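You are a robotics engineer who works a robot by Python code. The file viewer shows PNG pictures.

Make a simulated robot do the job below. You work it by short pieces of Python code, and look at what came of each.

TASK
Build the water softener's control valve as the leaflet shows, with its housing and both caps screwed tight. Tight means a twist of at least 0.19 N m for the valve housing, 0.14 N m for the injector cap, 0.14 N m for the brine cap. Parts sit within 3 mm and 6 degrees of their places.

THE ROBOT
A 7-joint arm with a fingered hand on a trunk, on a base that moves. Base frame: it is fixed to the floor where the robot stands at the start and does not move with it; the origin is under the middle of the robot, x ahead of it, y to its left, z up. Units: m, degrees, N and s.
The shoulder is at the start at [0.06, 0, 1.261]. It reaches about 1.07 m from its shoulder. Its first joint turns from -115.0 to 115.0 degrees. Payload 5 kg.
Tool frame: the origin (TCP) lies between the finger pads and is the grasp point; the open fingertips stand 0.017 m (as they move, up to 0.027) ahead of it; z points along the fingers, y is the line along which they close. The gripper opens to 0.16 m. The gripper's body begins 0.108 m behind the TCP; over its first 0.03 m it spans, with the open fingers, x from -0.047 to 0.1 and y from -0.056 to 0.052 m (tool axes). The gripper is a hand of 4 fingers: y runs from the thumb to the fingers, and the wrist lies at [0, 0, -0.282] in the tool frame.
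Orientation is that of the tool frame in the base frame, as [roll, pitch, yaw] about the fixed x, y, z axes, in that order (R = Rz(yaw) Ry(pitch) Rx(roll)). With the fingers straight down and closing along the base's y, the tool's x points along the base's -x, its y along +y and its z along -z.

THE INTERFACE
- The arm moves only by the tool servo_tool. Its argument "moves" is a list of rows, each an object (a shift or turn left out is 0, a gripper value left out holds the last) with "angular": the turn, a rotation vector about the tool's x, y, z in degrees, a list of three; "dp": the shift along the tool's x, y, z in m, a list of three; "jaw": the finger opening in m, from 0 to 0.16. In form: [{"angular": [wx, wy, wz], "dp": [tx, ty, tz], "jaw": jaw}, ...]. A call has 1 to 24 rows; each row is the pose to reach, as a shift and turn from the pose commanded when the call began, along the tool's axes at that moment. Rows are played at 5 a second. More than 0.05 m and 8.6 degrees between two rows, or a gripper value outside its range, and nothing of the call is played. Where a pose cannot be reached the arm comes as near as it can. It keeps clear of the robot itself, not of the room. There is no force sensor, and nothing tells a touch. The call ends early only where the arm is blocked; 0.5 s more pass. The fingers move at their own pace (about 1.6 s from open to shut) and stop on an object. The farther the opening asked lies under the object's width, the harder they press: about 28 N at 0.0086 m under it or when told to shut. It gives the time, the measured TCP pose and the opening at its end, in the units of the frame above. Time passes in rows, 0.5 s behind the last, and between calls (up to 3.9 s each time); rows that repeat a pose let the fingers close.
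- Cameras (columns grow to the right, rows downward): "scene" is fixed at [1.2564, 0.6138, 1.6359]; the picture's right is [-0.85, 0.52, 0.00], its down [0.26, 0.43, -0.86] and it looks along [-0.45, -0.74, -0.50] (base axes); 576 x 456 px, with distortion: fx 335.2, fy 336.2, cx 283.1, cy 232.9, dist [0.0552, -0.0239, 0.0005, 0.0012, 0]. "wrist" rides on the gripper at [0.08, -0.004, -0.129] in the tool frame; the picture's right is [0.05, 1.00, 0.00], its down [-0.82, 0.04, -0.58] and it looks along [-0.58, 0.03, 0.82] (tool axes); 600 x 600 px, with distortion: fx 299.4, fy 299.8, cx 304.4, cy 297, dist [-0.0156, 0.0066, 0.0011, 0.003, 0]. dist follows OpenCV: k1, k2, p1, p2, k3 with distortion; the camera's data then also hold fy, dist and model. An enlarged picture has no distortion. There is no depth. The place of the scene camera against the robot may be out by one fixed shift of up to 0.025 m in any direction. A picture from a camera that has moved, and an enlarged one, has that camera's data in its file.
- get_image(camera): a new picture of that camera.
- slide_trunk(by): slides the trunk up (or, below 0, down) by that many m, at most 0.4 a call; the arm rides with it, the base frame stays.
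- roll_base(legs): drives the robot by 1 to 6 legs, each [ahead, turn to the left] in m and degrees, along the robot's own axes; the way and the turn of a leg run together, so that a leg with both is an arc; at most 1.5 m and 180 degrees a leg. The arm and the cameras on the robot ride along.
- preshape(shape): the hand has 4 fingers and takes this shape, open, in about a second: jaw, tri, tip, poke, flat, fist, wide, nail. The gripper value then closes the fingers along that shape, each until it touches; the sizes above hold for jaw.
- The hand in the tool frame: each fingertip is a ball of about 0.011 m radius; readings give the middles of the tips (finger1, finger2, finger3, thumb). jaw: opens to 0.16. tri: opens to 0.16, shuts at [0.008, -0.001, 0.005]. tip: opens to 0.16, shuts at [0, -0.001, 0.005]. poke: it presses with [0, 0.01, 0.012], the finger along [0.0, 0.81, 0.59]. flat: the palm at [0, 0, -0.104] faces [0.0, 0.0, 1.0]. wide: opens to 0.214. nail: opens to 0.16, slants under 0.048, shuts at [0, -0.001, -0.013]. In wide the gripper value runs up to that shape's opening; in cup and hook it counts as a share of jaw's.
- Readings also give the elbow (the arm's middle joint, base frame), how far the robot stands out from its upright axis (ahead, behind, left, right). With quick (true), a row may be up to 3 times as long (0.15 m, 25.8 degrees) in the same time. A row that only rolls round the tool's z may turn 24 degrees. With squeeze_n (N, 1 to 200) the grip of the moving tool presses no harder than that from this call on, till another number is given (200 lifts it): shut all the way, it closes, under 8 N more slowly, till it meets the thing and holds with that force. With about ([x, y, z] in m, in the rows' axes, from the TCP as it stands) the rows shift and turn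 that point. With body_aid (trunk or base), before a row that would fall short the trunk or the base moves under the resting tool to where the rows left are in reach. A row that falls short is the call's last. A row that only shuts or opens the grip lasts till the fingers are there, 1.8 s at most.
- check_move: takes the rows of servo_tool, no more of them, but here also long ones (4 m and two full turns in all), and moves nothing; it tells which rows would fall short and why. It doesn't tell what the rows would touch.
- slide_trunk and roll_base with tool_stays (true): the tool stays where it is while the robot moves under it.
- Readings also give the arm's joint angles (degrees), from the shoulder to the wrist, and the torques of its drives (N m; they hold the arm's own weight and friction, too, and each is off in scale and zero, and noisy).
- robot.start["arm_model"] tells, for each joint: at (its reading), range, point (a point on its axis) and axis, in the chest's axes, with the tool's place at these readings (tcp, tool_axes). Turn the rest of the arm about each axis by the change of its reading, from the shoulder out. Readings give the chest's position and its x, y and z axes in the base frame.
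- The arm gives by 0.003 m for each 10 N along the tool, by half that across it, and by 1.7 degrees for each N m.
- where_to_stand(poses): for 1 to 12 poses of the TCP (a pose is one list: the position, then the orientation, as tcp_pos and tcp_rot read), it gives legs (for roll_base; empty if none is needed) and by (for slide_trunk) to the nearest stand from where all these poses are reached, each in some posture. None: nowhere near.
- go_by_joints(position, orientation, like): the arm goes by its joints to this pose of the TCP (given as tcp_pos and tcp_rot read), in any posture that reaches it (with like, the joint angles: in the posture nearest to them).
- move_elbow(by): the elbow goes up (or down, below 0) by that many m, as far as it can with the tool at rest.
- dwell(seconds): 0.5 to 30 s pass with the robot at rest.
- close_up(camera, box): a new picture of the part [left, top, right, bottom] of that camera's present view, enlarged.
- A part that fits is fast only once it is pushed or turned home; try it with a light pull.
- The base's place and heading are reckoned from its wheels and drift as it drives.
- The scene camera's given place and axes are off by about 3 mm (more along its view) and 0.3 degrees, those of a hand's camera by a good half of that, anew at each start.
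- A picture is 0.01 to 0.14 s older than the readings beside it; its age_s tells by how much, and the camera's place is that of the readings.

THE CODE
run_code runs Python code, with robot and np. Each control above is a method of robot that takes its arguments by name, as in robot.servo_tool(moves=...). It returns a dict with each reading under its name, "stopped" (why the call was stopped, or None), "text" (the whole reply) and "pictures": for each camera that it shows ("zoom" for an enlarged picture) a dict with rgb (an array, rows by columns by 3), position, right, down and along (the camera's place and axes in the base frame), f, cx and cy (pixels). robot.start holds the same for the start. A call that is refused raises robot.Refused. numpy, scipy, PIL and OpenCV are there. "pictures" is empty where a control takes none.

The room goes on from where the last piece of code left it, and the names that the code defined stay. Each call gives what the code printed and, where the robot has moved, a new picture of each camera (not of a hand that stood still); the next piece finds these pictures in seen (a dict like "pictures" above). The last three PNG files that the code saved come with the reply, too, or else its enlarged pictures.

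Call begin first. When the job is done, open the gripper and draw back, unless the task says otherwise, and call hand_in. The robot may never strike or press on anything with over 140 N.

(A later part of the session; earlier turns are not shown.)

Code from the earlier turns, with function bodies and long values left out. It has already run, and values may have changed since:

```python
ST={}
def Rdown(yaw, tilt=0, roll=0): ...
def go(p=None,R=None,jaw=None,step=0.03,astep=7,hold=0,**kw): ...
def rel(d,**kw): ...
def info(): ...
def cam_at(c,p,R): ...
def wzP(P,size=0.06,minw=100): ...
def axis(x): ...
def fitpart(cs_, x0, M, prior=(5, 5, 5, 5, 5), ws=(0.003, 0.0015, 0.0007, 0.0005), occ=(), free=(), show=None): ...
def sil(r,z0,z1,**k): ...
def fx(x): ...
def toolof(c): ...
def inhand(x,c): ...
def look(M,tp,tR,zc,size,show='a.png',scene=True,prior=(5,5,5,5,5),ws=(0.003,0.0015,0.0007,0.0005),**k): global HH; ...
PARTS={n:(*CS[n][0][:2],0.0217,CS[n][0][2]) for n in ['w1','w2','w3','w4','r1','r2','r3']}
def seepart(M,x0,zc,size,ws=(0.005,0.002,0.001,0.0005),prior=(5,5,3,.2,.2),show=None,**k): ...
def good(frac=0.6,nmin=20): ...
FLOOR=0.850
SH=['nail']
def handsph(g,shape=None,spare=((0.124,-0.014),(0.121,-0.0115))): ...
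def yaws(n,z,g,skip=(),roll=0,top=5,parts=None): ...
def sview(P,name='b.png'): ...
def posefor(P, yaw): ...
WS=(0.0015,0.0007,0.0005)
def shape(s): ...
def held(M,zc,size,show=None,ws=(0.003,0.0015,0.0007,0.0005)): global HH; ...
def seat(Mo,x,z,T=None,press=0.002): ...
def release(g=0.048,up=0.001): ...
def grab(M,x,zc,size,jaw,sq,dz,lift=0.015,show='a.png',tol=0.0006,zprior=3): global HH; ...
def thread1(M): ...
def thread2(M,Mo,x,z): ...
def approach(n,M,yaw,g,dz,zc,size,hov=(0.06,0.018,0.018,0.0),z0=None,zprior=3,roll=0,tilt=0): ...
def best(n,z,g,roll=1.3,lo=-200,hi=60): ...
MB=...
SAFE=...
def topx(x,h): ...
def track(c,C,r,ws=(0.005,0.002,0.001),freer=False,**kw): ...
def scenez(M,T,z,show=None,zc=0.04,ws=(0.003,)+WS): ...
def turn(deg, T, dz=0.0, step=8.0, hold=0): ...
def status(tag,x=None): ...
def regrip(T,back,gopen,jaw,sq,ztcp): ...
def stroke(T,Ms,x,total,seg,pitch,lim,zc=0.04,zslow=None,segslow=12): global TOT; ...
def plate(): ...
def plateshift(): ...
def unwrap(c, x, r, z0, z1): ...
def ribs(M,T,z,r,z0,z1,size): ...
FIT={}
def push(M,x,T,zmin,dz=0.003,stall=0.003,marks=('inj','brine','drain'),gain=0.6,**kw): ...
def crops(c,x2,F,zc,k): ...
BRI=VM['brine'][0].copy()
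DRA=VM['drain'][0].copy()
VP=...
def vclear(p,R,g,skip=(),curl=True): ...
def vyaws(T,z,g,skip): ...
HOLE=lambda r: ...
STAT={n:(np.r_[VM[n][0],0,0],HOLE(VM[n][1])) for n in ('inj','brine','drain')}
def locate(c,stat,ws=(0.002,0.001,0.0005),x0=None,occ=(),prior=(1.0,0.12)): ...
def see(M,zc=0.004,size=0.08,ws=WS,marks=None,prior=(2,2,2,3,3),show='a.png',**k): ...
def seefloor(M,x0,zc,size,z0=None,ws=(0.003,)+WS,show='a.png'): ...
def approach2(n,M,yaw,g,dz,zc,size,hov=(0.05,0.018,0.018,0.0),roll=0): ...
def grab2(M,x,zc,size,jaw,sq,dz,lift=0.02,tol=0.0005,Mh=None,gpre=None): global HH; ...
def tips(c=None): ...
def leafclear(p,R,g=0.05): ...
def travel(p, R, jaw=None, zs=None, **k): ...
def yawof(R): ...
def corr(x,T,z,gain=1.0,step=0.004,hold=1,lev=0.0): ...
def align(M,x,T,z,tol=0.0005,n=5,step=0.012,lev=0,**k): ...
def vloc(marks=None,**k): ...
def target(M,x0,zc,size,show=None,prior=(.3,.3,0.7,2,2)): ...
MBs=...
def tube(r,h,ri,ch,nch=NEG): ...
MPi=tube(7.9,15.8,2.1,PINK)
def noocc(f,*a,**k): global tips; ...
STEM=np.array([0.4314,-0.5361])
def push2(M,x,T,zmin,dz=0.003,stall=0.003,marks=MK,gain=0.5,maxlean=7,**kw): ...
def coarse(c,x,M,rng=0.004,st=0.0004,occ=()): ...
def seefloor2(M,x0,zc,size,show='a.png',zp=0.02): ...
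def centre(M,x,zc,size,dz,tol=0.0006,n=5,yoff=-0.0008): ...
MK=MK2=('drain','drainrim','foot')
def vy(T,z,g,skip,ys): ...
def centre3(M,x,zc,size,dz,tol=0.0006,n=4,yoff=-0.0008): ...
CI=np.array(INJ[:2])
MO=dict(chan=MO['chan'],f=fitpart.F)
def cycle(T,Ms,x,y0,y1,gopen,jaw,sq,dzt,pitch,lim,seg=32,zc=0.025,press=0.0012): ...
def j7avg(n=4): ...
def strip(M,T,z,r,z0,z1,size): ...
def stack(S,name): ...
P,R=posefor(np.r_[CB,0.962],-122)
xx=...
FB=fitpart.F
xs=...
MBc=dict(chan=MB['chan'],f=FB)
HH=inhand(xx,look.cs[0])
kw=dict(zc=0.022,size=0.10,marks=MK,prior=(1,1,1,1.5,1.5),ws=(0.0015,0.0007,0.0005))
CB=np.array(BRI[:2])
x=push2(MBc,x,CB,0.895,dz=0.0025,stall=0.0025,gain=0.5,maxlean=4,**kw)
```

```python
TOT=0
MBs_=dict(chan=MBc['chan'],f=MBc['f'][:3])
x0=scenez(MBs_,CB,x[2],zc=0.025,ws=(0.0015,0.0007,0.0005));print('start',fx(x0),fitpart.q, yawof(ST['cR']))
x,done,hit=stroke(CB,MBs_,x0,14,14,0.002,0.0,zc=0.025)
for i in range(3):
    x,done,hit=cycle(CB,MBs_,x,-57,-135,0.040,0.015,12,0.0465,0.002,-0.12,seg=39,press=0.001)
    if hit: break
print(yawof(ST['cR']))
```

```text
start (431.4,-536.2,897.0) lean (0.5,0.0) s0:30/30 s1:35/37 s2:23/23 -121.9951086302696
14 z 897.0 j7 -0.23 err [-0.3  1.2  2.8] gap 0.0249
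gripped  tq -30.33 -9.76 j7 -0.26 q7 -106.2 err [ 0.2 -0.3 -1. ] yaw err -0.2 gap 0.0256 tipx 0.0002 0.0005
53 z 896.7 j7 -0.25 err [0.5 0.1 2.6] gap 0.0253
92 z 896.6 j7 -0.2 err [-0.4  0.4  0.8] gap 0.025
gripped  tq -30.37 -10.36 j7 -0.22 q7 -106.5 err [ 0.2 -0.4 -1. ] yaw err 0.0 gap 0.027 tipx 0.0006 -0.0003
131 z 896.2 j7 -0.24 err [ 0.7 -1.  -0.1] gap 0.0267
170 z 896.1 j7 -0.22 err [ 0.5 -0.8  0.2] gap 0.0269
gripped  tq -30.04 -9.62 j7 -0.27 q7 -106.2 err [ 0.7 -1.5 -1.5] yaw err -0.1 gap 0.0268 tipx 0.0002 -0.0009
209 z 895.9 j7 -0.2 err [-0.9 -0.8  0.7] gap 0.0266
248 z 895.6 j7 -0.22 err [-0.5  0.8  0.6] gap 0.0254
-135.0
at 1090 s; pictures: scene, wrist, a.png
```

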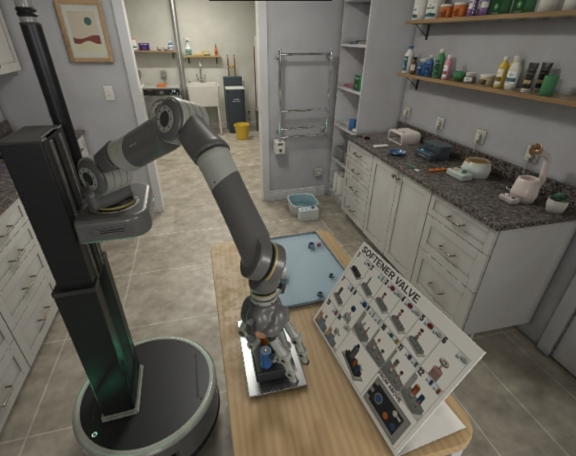

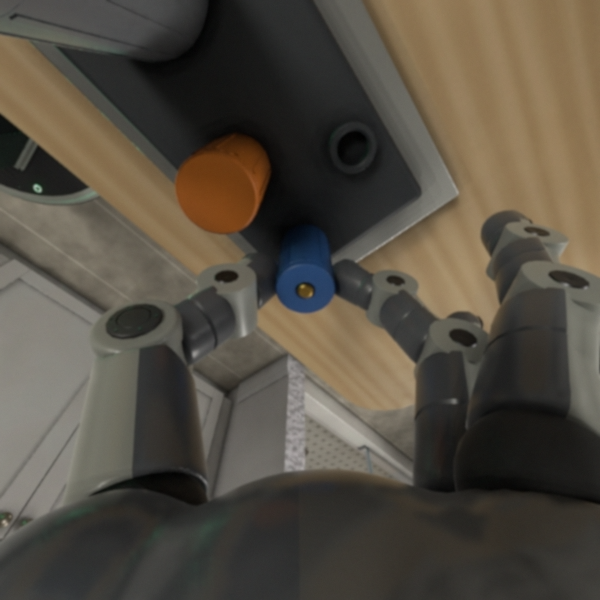

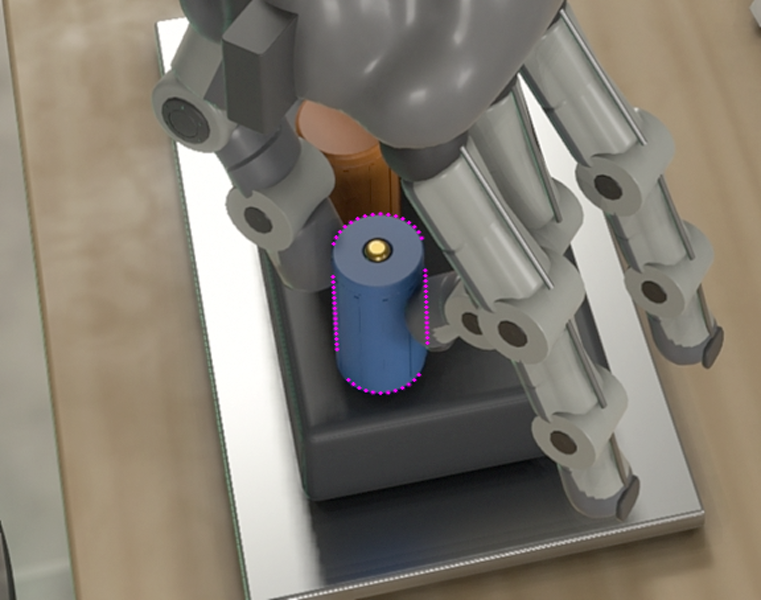

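```python
for i in range(12):
    z0=x[2]
    x,done,hit=cycle(CB,MBs_,x,-57,-135,0.040,0.015,12,0.0465,0.002,-0.15,seg=39 if x[2]>0.8922 else 19.5,press=0.0008)
    if hit or z0-x[2]<0.00008: break
print(yawof(ST['cR']),hit)
```

```text
gripped  tq -30.23 -10.12 j7 -0.25 q7 -106.1 err [-1.3 -0.6  0.3] yaw err 0.0 gap 0.0257 tipx 0.0005 -0.0009
287 z 895.4 j7 -0.25 err [-0.6 -0.  -0.6] gap 0.0251
326 z 895.2 j7 -0.24 err [-0.1  0.3 -0.6] gap 0.0249
gripped  tq -30.15 -9.68 j7 -0.24 q7 -106.0 err [-0.2 -0.9 -0.3] yaw err -0.1 gap 0.0271 tipx 0.0004 0.0003
365 z 895.1 j7 -0.21 err [ 0.2 -1.3  1.2] gap 0.0263
404 z 894.8 j7 -0.22 err [-0.4 -0.9  1.4] gap 0.0266
gripped  tq -30.78 -10.27 j7 -0.26 q7 -105.9 err [ 0.4  0.9 -0.1] yaw err -0.1 gap 0.0258 tipx 0.0 0.0003
443 z 894.6 j7 -0.22 err [-0.3 -0.6  0.3] gap 0.0258
482 z 894.5 j7 -0.21 err [-0.7 -0.5  0.5] gap 0.0253
gripped  tq -30.19 -9.98 j7 -0.23 q7 -106.1 err [ 0.6  0.4 -0.1] yaw err -0.0 gap 0.0271 tipx 0.0003 0.0004
521 z 894.2 j7 -0.22 err [0.3 0.4 0.7] gap 0.0274
560 z 894.0 j7 -0.24 err [ 0.1  1.1 -0.5] gap 0.0268
gripped  tq -30.2 -9.7 j7 -0.29 q7 -105.7 err [0.2 0.2 0.1] yaw err 0.2 gap 0.027 tipx 0.0007 0.0006
599 z 893.7 j7 -0.2 err [ 0.5 -0.6 -0.8] gap 0.0264
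638 z 893.7 j7 -0.27 err [ 0.4 -0.1 -0.5] gap 0.026
gripped  tq -30.26 -10.1 j7 -0.23 q7 -105.8 err [ 0.7  0.  -0.3] yaw err 0.0 gap 0.0248 tipx 0.0004 -0.0003
677 z 893.3 j7 -0.23 err [0.9 0.7 0.7] gap 0.0249
716 z 893.2 j7 -0.24 err [0.1 0.8 0.8] gap 0.0249
gripped  tq -30.45 -9.96 j7 -0.26 q7 -106.3 err [0.5 1.3 0.2] yaw err -0.1 gap 0.0281 tipx 0.0 0.0004
755 z 892.9 j7 -0.21 err [0.4 0.8 0.7] gap 0.0278
794 z 892.8 j7 -0.22 err [1.8 0.5 1.5] gap 0.0278
gripped  tq -30.42 -9.98 j7 -0.26 q7 -106.2 err [ 0.7  0.3 -0.6] yaw err 0.1 gap 0.0257 tipx -0.0002 0.0003
833 z 892.5 j7 -0.23 err [0.9 0.5 0.1] gap 0.0255
872 z 892.2 j7 -0.2 err [0.4 0.9 0.7] gap 0.0255
gripped  tq -30.15 -9.8 j7 -0.25 q7 -106.2 err [ 0.8  0.3 -0.4] yaw err 0.1 gap 0.028 tipx 0.0006 0.0001
911 z 892.1 j7 -0.24 err [0.4 0.2 0.2] gap 0.0274
950 z 891.9 j7 -0.24 err [ 0.9 -0.6  1.2] gap 0.0257
gripped  tq -29.66 -9.46 j7 -0.24 q7 -105.7 err [-0.3  0.5 -0.1] yaw err -0.2 gap 0.0252 tipx -0.0001 0.0003
969.5 z 891.5 j7 -0.25 err [ 0.4 -0.4 -0. ] gap 0.0248
989.0 z 891.5 j7 -0.21 err [-1.1  0.4  1.3] gap 0.0247
1008.5 z 891.3 j7 -0.23 err [-1.   0.5  1.2] gap 0.0246
1028.0 z 891.3 j7 -0.21 err [-0.1 -0.4 -0.3] gap 0.0243
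gripped  tq -31.05 -10.02 j7 -0.2 q7 -105.6 err [ 1.3 -0.3 -0. ] yaw err 0.0 gap 0.026 tipx -0.0007 -0.0004
1047.5 z 891.2 j7 -0.25 err [ 0.3 -0.3  0.8] gap 0.0253
1067.0 z 891.1 j7 -0.22 err [-0.8 -1.2  0.6] gap 0.0253
1086.5 z 891.0 j7 -0.14 err [-1.3 -1.4  0.3] gap 0.0256
-115.49999999999999 True
at 1198 s; pictures: scene, wrist, a.png
```

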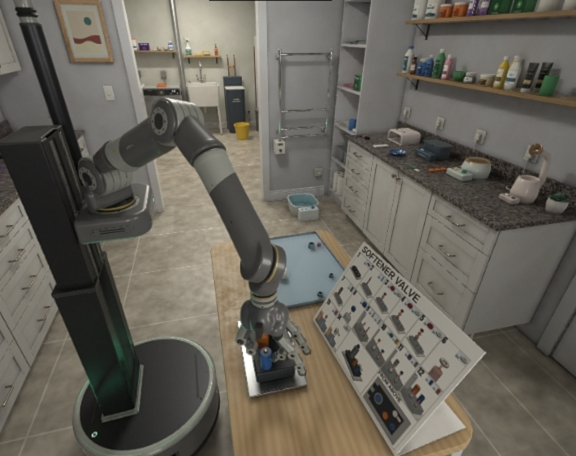

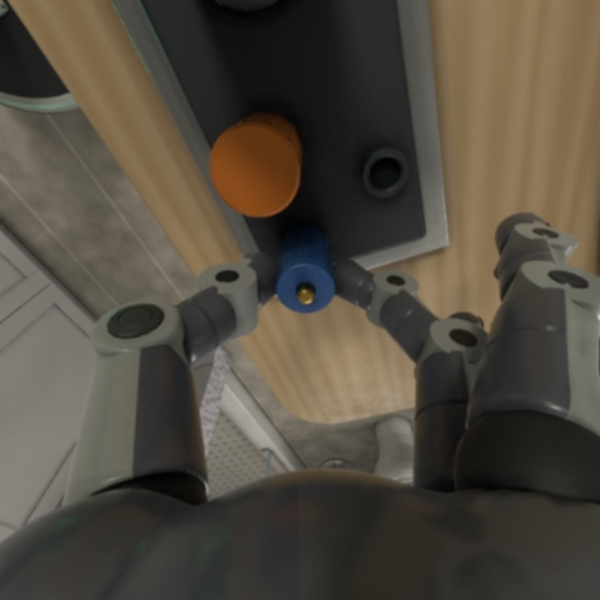

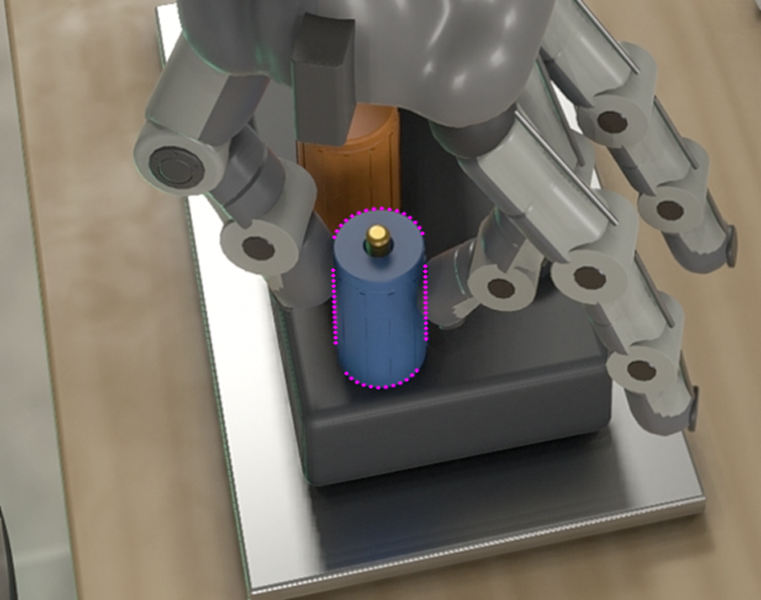

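```python
regrip(CB,-78-yawof(ST['cR']),0.040,0.005,27,x[2]+0.0462)
print('rest',j7avg())
S=[strip(MBc,CB,x[2],0.0147,0.032,0.050,0.09)]
for i in range(13):
    turn(4,CB);j=j7avg(3);S.append(strip(MBc,CB,x[2],0.0147,0.032,0.050,0.09))
    print(4*(i+1),'j7',j,'yaw err',(ST['R']*ST['cR'].inv()).as_rotvec(degrees=True)[2].round(1),'gap',ST['r']['finger_gap'],'tipx',ST['r']['fingertips'][1][0],ST['r']['fingertips'][3][0])
    if j>0.03: break
stack(S,'a.png')
```

```text
gripped  tq -30.86 -10.17 j7 -0.21 q7 -88.7 err [ 1.2 -0.7  0.1] yaw err 0.1 gap 0.0247 tipx 0.0003 0.0004
rest -0.193
4 j7 -0.147 yaw err 0.4 gap 0.0247 tipx 0.0003 0.0004
8 j7 -0.11 yaw err 0.1 gap 0.0247 tipx 0.0003 0.0004
12 j7 -0.083 yaw err 0.1 gap 0.0247 tipx 0.0003 0.0004
16 j7 -0.097 yaw err 0.3 gap 0.0243 tipx 0.0003 0.0004
20 j7 -0.077 yaw err 0.2 gap 0.0242 tipx 0.0003 0.0004
24 j7 -0.073 yaw err 0.5 gap 0.0241 tipx 0.0006 0.0004
28 j7 -0.1 yaw err 0.3 gap 0.0241 tipx 0.0007 0.0004
32 j7 -0.07 yaw err 0.3 gap 0.0238 tipx 0.0007 0.0002
36 j7 -0.05 yaw err 0.3 gap 0.0238 tipx -0.0006 -0.0009
40 j7 0.013 yaw err 0.6 gap 0.0238 tipx -0.0006 -0.0009
44 j7 0.077 yaw err 1.1 gap 0.0239 tipx -0.0006 -0.0009
at 1222 s; pictures: scene, wrist, a.png
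```

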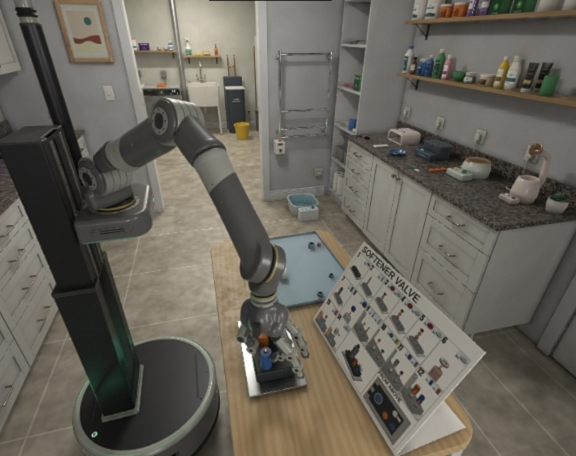

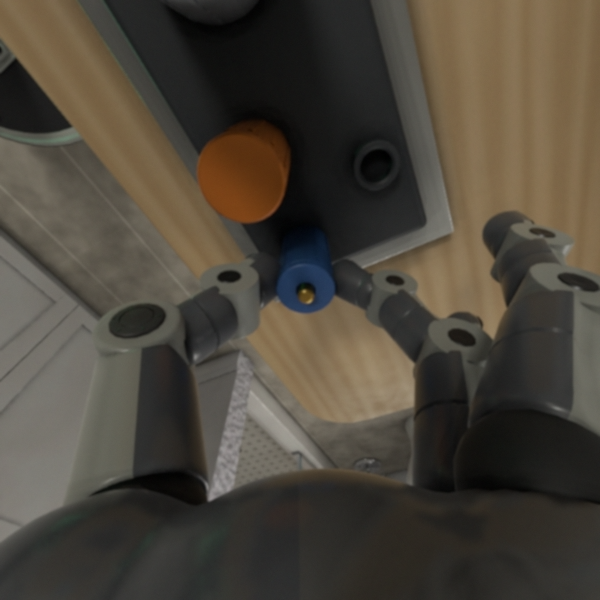

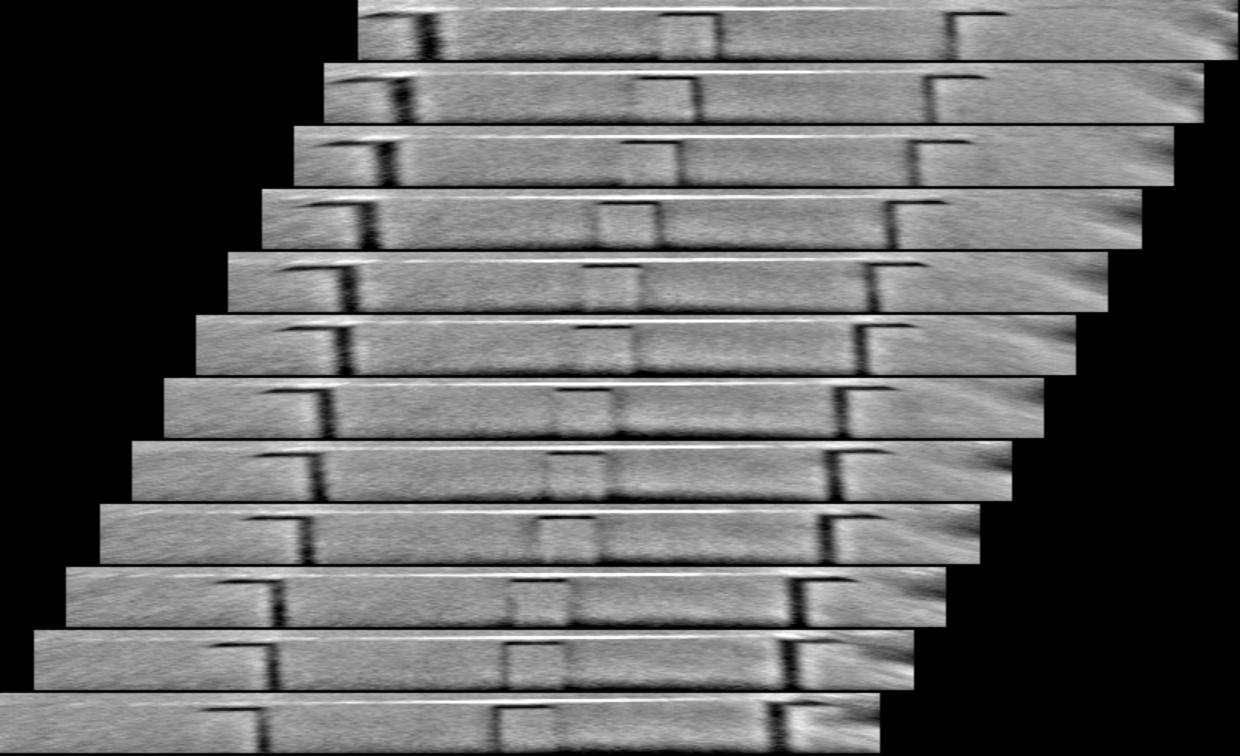

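```python
S2=S[-3:]
turn(3,CB);j=j7avg(3);S2.append(strip(MBc,CB,x[2],0.0147,0.032,0.050,0.09));print(j,(ST['R']*ST['cR'].inv()).as_rotvec(degrees=True)[2].round(1))
go(jaw=0.040,hold=2);print('open',j7avg(3));S2.append(strip(MBc,CB,x[2],0.0147,0.032,0.050,0.09))
stack(S2,'b.png')
rel((0,0,0.035),step=0.008)
vloc(MK)
xb=target(dict(chan=MBc['chan'],f=MBc['f'][:3]),np.r_[CB,0.891,0,0],0.025,0.10,show='a.png',prior=(1,1,1,1.5,1.5))
VP['teal']=(CB[0],CB[1],0.015,0.944)
go(np.r_[ST['cp'][:2],SAFE],step=0.03)
print('plate shift px',plateshift())
```

```text
0.15 0.9
open -0.243
target (431.4,-535.8,890.7) lean (0.3,-0.4) w0:31/31 w1:32/47 w2:0/5 s0:31/31 s1:59/60 s2:23/23
plate shift px [-0.1  0.   0.   0.3]
at 1229 s; pictures: scene, wrist, b.png, a.png
```

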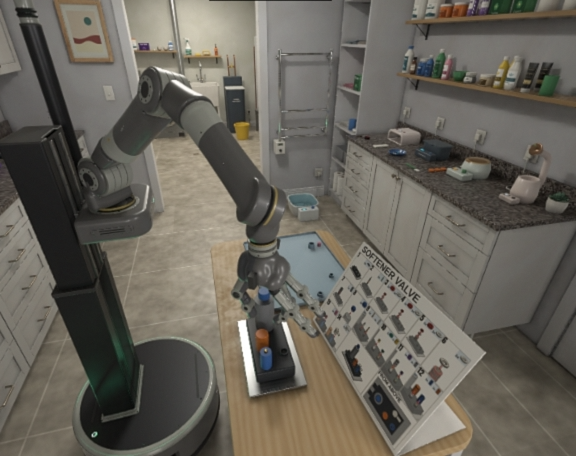

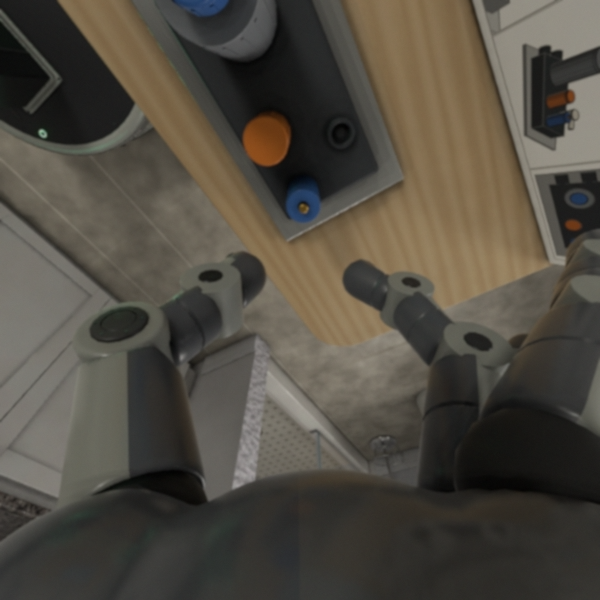

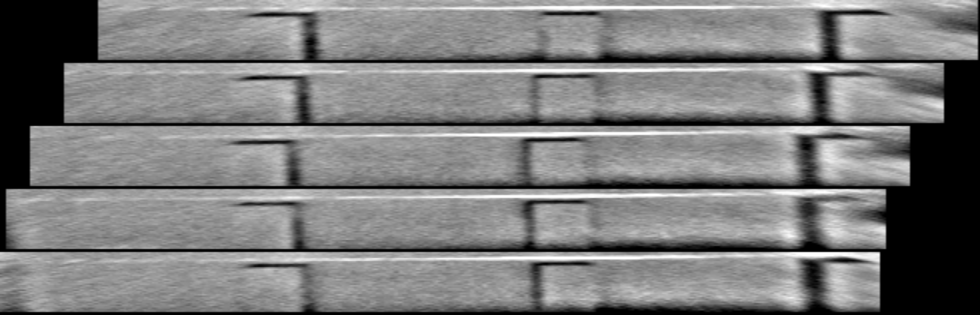

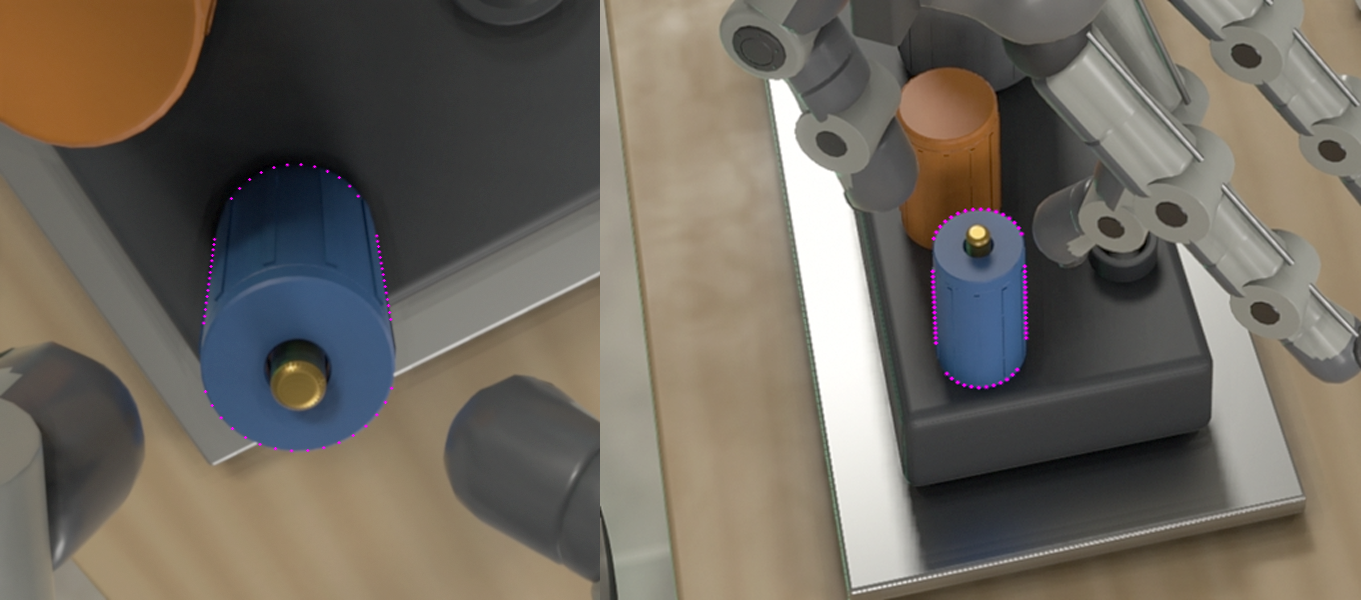

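```python
SH[0]='nail'
for z in (0.001,0.005): yaws('pink',FLOOR+z,0.024,roll=1.3)
def vyr(T,z,g,skip,ys,roll=1.3):
    print(z,g,' '.join(f"{y}:{c[0]*1e3:.0f}{c[1][:2]}" for y in ys for c in [vclear(np.r_[T[:2],z],Rdown(y,0,roll),g,skip)]))
vyr(DRA,0.8995,0.022,('drain',),range(20,-321,-10))
SH[0]='tip'
yaws('pink',FLOOR+0.022,0.026)
vyr(DRA,0.913,0.024,('drain',),range(20,-321,-10),0)
vyr(DRA,0.925,0.044,('drain',),range(20,-321,-10),0)
print(FIT['elbow'])
```

```text
pink -170:7.9(rim) -188:4.4(rim) -14:1.1(rim) -148:-2.6(rim) 22:-2.9(rim)
pink -170:10.3(rim) -188:6.2(rim) -14:4.1(rim) -148:1.2(rim) 22:0.4(rim)
0.8995 0.022 20:-14ho 10:-14ho 0:-14ho -10:-14ho -20:-8ho -30:-5bo -40:-5te -50:-14te -60:-16te -70:-16te -80:-14kn -90:-11kn -100:-11th -110:-16th -120:-16th -130:-16th -140:-13th -150:-5th -160:5th -170:11bo -180:11bo -190:6te -200:-2te -210:-9te -220:-14te -230:-12te -240:-14te -250:-14te -260:-11te -270:-14te -280:-14th -290:-14th -300:-14th -310:-14th -320:-14ho
pink -176:13.7(rim) -2:13.4(rim) 62:-5.2(rim) -254:-11.8(holder) -256:-11.8(holder)
0.913 0.024 20:-14ho 10:-14ho 0:-14ho -10:-14ho -20:-8ho -30:5te -40:-3te -50:-9te -60:-12te -70:-12te -80:-9te -90:-3te -100:-8th -110:-13th -120:-15th -130:-14th -140:-10th -150:-3th -160:5th -170:13th -180:17ho -190:11te -200:1te -210:-8te -220:-12te -230:-11te -240:-14te -250:-14te -260:-11te -270:-14th -280:-14th -290:-13th -300:-14th -310:-14th -320:-14ho
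0.925 0.044 20:-14ho 10:-14ho 0:-14ho -10:-14ho -20:-8ho -30:5te -40:-2te -50:-9te -60:-13te -70:-14te -80:-9te -90:-3te -100:-8th -110:-13th -120:-16th -130:-14th -140:-10th -150:-3th -160:5ho -170:4ho -180:8ho -190:15te -200:6te -210:-1te -220:-7te -230:-11te -240:-14te -250:-14te -260:-11te -270:-7th -280:-11th -290:-14th -300:-14th -310:-14th -320:-14ho
(array([ 0.58724541, -0.13757072,  0.850001  ,  0.24884717,  0.27018749]), {'chan': (1, 0.5, 0), 'f': [{'k': 'sil', 'r': np.float64(0.015422049089166149), 'z0': 0.003, 'z1': 0.014}, {'k': 'c', 'r': np.float64(0.015422049089166149), 'z': np.float64(0.035659718126448386), 'w': 'far'}, {'k': 'c', 'r': np.float64(0.015422049089166149), 'z': 0.0003, 'w': (-55, 55)}]})
at 1229 s; pictures: none, as the robot has not moved
```

```python
go(np.r_[0.47,-0.45,1.09],Rdown(-150))
shape('nail');go(jaw=0.024,hold=3)
R=Rdown(-171,0,1.3);K=np.r_[np.array(PARTS['pink'][:2])+[-0.0003,-0.0008],FLOOR]
travel(K+[0,0,0.05],R,jaw=0.024)
x=seefloor(MPi,K-(ST['p']-ST['cp'])*0.8,0.008,0.06);print(fx(x),fitpart.q)
go(K+(x[:3]-K)*[0.5,0.5,0]+[0,0,0.024],step=0.009)
x=seefloor(MPi,K-(ST['p']-ST['cp'])*0.8,0.008,0.05);print(fx(x),fitpart.q)
x=seepart(MPi,x,0.008,0.05,ws=(0.0015,0.001,0.0007,0.0005),prior=(5,5,0.02,.05,.05),show='a.png',free=[((0,1),'r'),((0,2),'z'),(2,'r')])
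print(fx(x),fitpart.q,fitpart.y[5:]);info()
```

```text
(797.9,26.8,849.2) lean (-0.0,0.0) w0:0/33 w1:1/27 w2:23/29
(797.7,27.4,850.5) lean (-0.0,0.0) w0:6/33 w1:3/27 w2:18/29
(797.9,27.7,850.5) lean (-0.0,-0.0) w0:33/33 w1:27/27 w2:26/29 [0.11992372 0.86609569 0.25570767]
t 1241.6 p [0.79987875 0.02807546 0.874     ] err mm [ 1.8  0.4 -0. ] rot err [-0.03  0.2  -0.2 ] gap 0.0233 q [-13.4, 77.0, -27.1, 47.0, 9.1, 71.7, 52.8]
at 1242 s; pictures: scene, wrist, a.png
```

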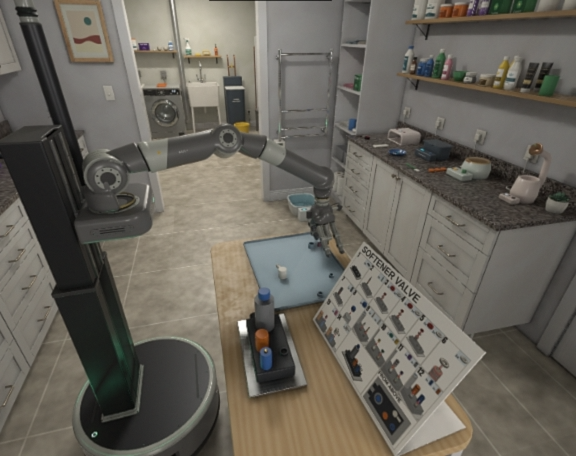

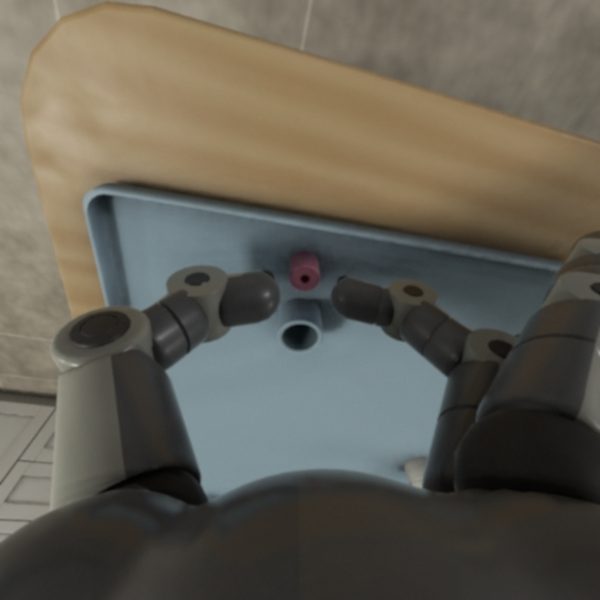

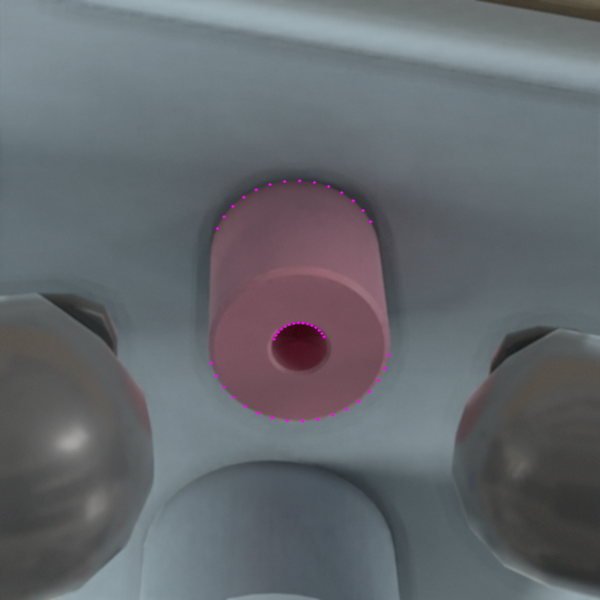

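```python
MPi=dict(chan=MPi['chan'],f=fitpart.F)
K=np.r_[0.7988,0.0280,FLOOR]
go(K+[0,0,0.012],step=0.007)
x=seefloor(MPi,K-(ST['p']-ST['cp'])*0.8,0.008,0.05);print(fx(x),fitpart.q,'off',((x[:3]-ST['cp'])*1e3).round(1));status('mid')
assert good(0.4) and np.linalg.norm((x[:3]-ST['cp'])[:2])<0.003
x[2]=FLOOR
x=grab2(MPi,x,0.008,0.05,0.004,6,0.0045,lift=0.012,tol=0.0007);status('up')
x=held(MPi,0.008,0.05,show='a.png')
```

```text
(796.4,28.3,849.8) lean (-0.0,-0.0) w0:33/33 w1:26/27 w2:28/29 off [ -2.4   0.3 -12.2]
mid  tq -33.47 -9.28 j7 -0.2 q7 53.2 err [1.9 0.1 0.8] yaw err -0.3 gap 0.0233 tipx 0.0004 -0.0004
centre off [-0.9  0.1  0. ] [-32.59, -9.72]
centre off [ 0.3  0.1 -0.7] [-33.04, -9.36]
gap 0.0117 [[0.0304, 0.1038, -0.001], [-0.0002, 0.0154, -0.0117], [-0.0297, 0.1091, -0.0014], [0.0001, -0.0193, -0.0145]]
closed (795.2,28.8,849.0) lean (-0.0,-0.0) w0:3/19 w1:4/25 w2:26/29
lifted (795.6,29.3,861.1) lean (-0.9,-1.7) w0:0/19 w1:27/27 w2:26/29 hand [ 0.3 -1.   5.4] gap 0.0117
up  tq -32.36 -9.86 j7 -0.29 q7 53.1 err [ 0.2 -0.3  0.7] yaw err -0.3 gap 0.0117 tipx -0.0002 0.0001
held (796.9,29.6,863.7) lean (0.4,-1.1) w0:19/19 w1:27/27 w2:29/29 hand [ 1.6 -1.1  2.8] gap 0.0117 spare [0.0304, 0.0949, 0.0033]
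at 1246 s; pictures: scene, wrist, a.png
```

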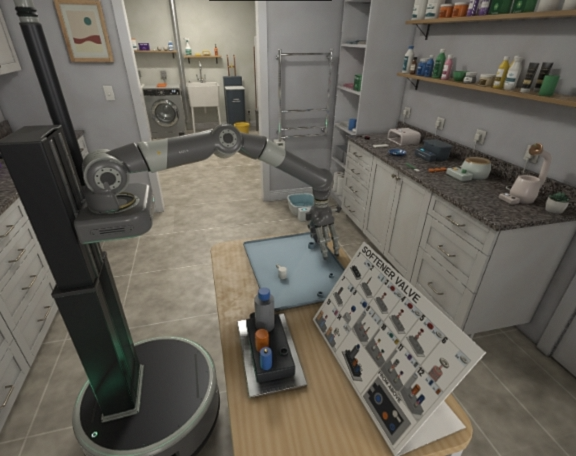

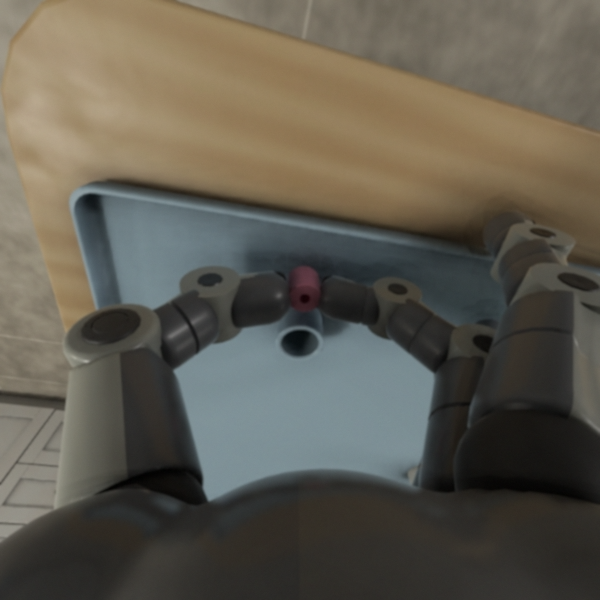

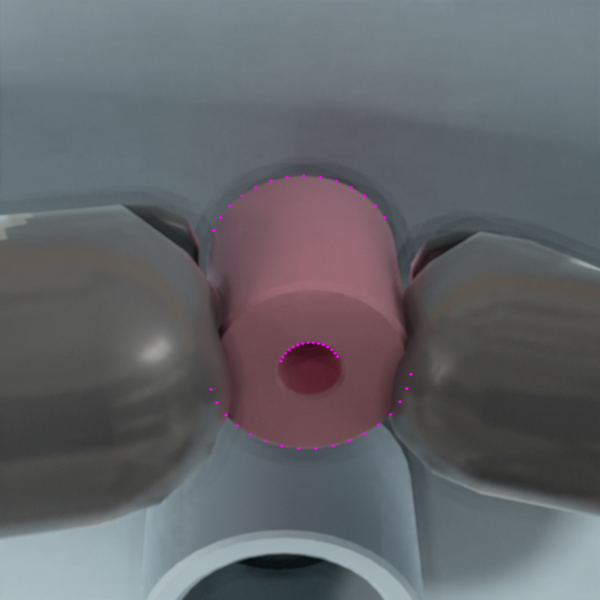

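```python
PARTS.pop('pink')
CD=np.array(DRA[:2])
R=Rdown(-130,0,1.3);HH[:3]=[0.001,-0.0011,0.004]
P=np.r_[CD,0.968]-R.apply(HH[:3])
print([vclear(P,Rdown(y,0,1.3),0.014,()) for y in (-130,-150,-175)])
travel(P,R)
x=see(MPi,zc=0.006,size=0.06,marks=MK,ws=(0.002,)+WS[1:],prior=(2,2,2,2,2))
xx=fitpart(look.cs,x,MPi,occ=tips(look.cs[0]),prior=(2,2,2,2,2),ws=(0.001,0.0007,0.0005),free=[((0,1),'r'),((0,2),'z')],show='a.png')
print(fx(xx),fitpart.q,fitpart.y[5:],(inhand(xx,look.cs[0])[:3]*1e3).round(1))
```

```text
[(0.029253458937855442, 'throat'), (0.028071156235467125, 'house'), (0.02596074203858121, 'house')]
part (488.5,-513.3,966.5) lean (0.7,-1.2) w0:18/18 w1:27/27 w2:28/29 s0:19/19 s1:24/25 | hand [ 1.5 -1.   3.4]
    arm [ 0.8 -3.3 -2. ] read [ 0.2 -2.5 -1.7] {'drain': [70, 72], 'drainrim': [23, 33], 'foot': [18, 21]} tq [-29.37, -9.54] gap 0.0114
(488.5,-513.4,966.7) lean (0.6,-1.5) w0:18/18 w1:27/27 w2:28/29 s0:19/19 s1:24/24 [ 0.12144331 -0.35392933] [ 1.4 -0.9  3.3]
at 1253 s; pictures: scene, wrist, a.png
```

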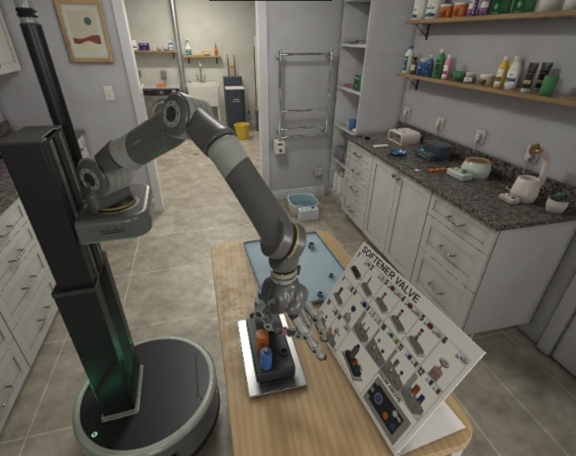

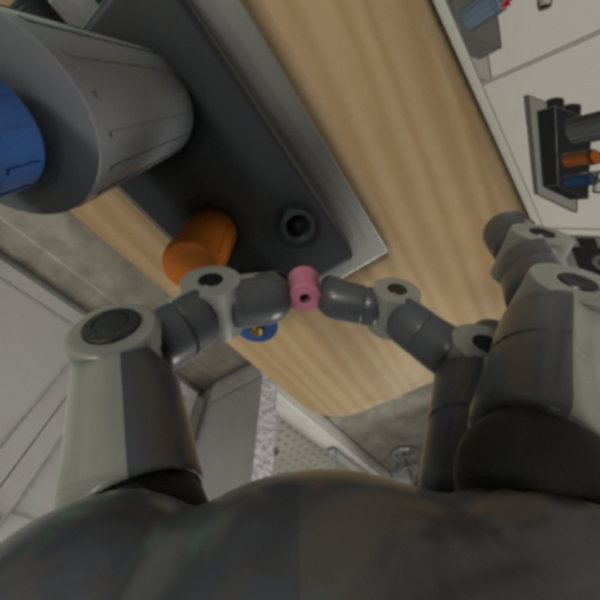

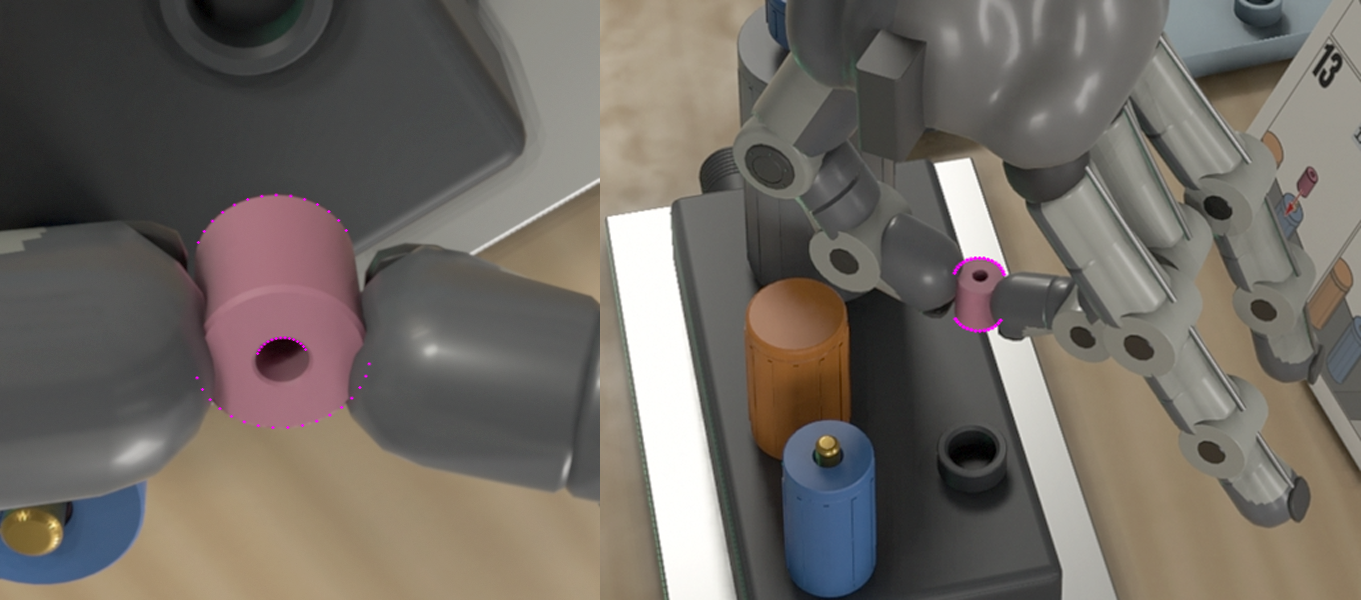

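```python
MPi=dict(chan=MPi['chan'],f=fitpart.F);HH=inhand(xx,look.cs[0]);HP=HH.copy()
P,R=posefor(np.r_[CD,0.968],-174);go(P,R)
P,R=posefor(np.r_[CD,0.925],-174);print(vclear(P-[0,0,0.029],R,0.022,('drain',)));go(P,R,step=0.012)
x=see(MPi,zc=0.0,size=0.07,marks=MK,ws=(0.0015,)+WS[1:],prior=(.3,.3,.3,1,1),scene=False)
tp,tR=toolof(vloc.c)
MOt=dict(chan=MO['chan'],f=[MO['f'][0],sil(17.6,30,44)]);MBt=dict(chan=MBc['chan'],f=[MBc['f'][0],sil(14.85,28,42)])
c=cam_at(wzP(np.r_[0.445,-0.508,0.93],0.15),tp,tR)
xo2=fitpart([c],np.r_[CI,0.8915,0,0],MOt,occ=tips(c),prior=(2,2,0.3,.05,.05),ws=(0.002,)+WS,show='b.png');print(fx(xo2),fitpart.q)
xb2=fitpart([c],np.r_[CB,0.8908,0,0],MBt,occ=tips(c),prior=(2,2,0.3,.05,.05),ws=(0.002,)+WS,show='c.png');print(fx(xb2),fitpart.q)
```

```text
(0.009509232429054222, 'body')
part (488.4,-512.8,925.9) lean (0.1,0.2) w0:16/18 w1:27/27 w2:27/29 | hand [ 1.7 -0.9  2.9]
    arm [ 0.8 -2.4  0.5] read [-0.1 -1.3  2.2] {'drain': [52, 72], 'drainrim': [12, 21], 'foot': [17, 20]} tq [-29.06, -8.5] gap 0.0114
(433.8,-475.9,891.4) lean (-0.0,0.0) w0:10/22 w1:15/15
(432.4,-535.8,891.1) lean (0.0,0.0) w0:31/31 w1:34/34
at 1256 s; pictures: scene, wrist, a.png, b.png, c.png
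```

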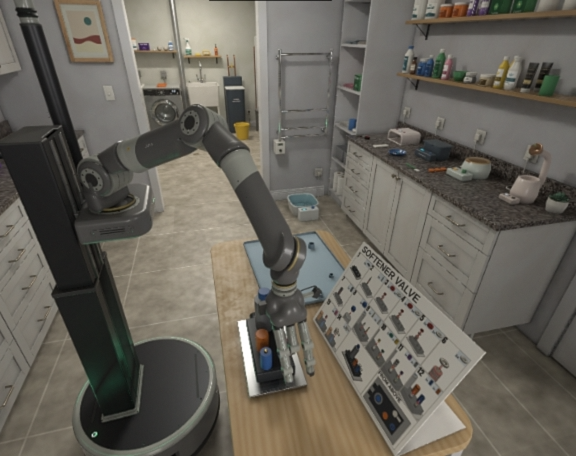

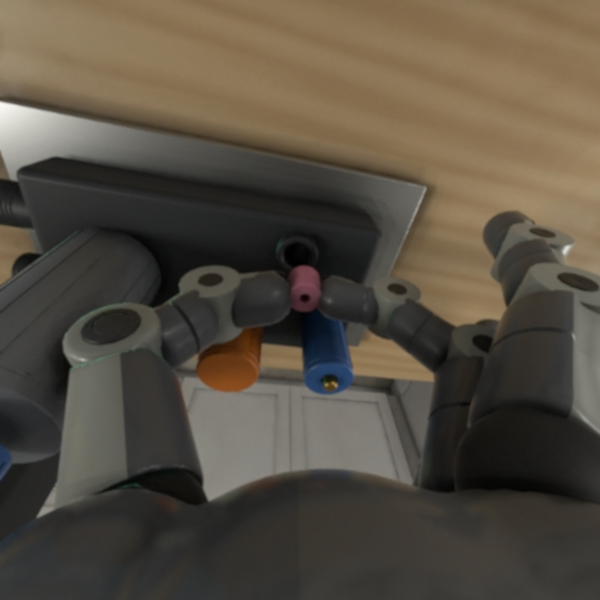

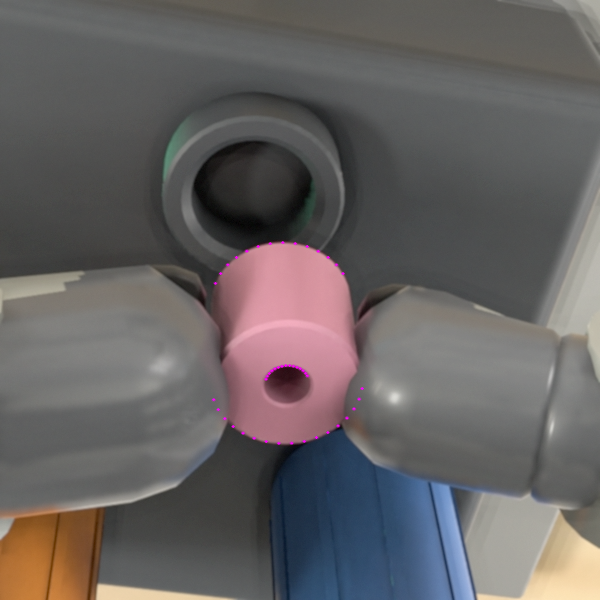

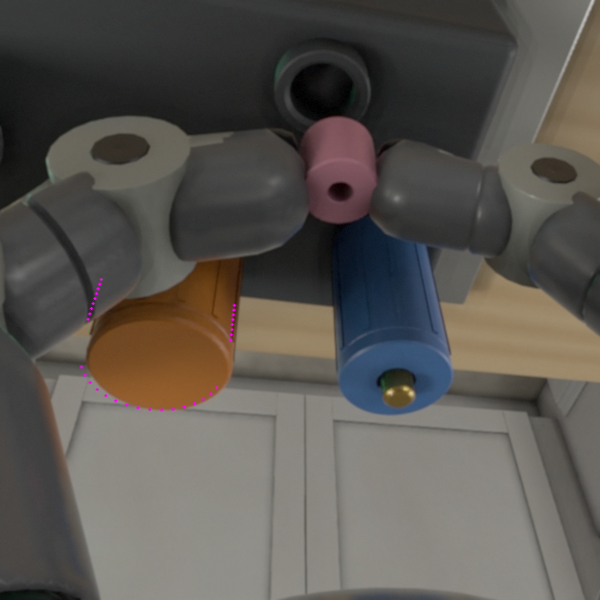

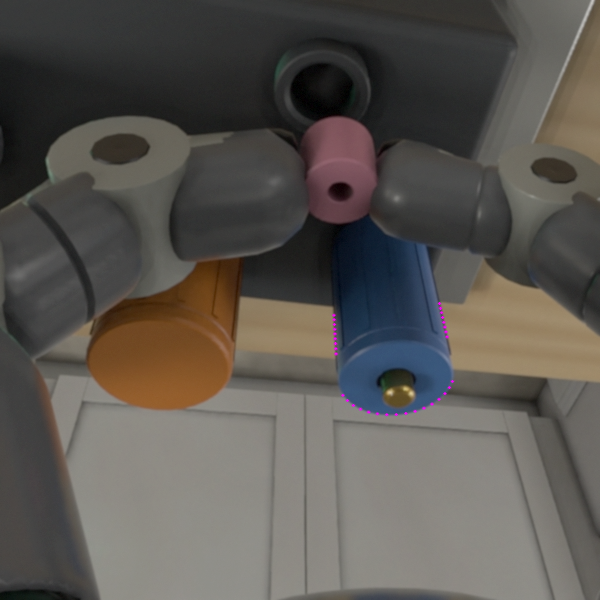

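```python
STAT['bcap']=(np.r_[CB,0.8908,0,0],MBt)
MK3=('drain','drainrim','foot','bcap')
HH=HP.copy()
kw=dict(zc=0.0,size=0.06,marks=MK3,ws=(0.001,0.0007,0.0005),prior=(.05,.05,.05,.3,.3),scene=False)
x=see(MPi,**kw)
x=align(MPi,x,CD,0.912,tol=0.0007,n=4,step=0.006,**kw)
x=align(MPi,x,CD,0.9025,tol=0.0005,n=5,step=0.005,**kw)
```

```text
part (488.3,-512.8,925.8) lean (0.1,0.2) w0:10/18 w1:27/27 w2:28/29 | hand [ 1.5 -0.9  3.3]
    arm [ 0.9 -2.5  0.8] read [-0.1 -1.3  2.2] {'drain': [53, 72], 'drainrim': [10, 21], 'foot': [17, 20], 'bcap': [54, 65]} tq [-29.06, -8.5] gap 0.0114
part (488.0,-511.3,911.3) lean (0.1,0.2) w0:14/18 w1:27/27 w2:26/29 | hand [ 1.5 -0.9  3.3]
    arm [ 1.3 -2.6  0. ] read [ 0.6 -1.3  0.1] {'drain': [42, 43], 'drainrim': [5, 21], 'foot': [16, 20], 'bcap': [45, 65]} tq [-28.94, -8.7] gap 0.0114
part (486.6,-510.1,911.9) lean (0.1,0.3) w0:14/18 w1:27/27 w2:26/29 | hand [ 1.5 -0.9  3.3]
    arm [ 0.5 -2.1 -0.1] read [-0.4 -0.8  0.7] {'drain': [40, 45], 'drainrim': [6, 26], 'foot': [16, 21], 'bcap': [43, 65]} tq [-28.57, -8.53] gap 0.0114
part (487.1,-509.8,911.7) lean (0.0,0.3) w0:13/18 w1:27/27 w2:26/29 | hand [ 1.5 -0.9  3.2]
    arm [ 0.4 -1.6 -0.3] read [-0.6 -0.5  0.3] {'drain': [40, 42], 'drainrim': [7, 28], 'foot': [17, 21], 'bcap': [44, 65]} tq [-28.73, -8.84] gap 0.0114
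part (487.9,-510.4,903.6) lean (-0.1,0.3) w0:17/18 w1:27/27 w2:27/29 | hand [ 1.5 -0.9  3.2]
    arm [ 1.  -1.9  0.8] read [ 1.6 -1.4  1.6] {'drain': [22, 32], 'drainrim': [5, 10], 'foot': [17, 20], 'bcap': [50, 65]} tq [-29.99, -8.26] gap 0.0114
part (487.3,-510.4,901.5) lean (-0.1,0.2) w0:14/18 w1:27/27 w2:27/29 | hand [ 1.5 -0.9  3.2]
    arm [ 0.9 -2.  -0.2] read [ 0.5 -0.4  0.9] {'drain': [15, 28], 'drainrim': [2, 9], 'foot': [16, 19], 'bcap': [53, 65]} tq [-28.92, -8.67] gap 0.0114
at 1259 s; pictures: scene, wrist, a.png
```

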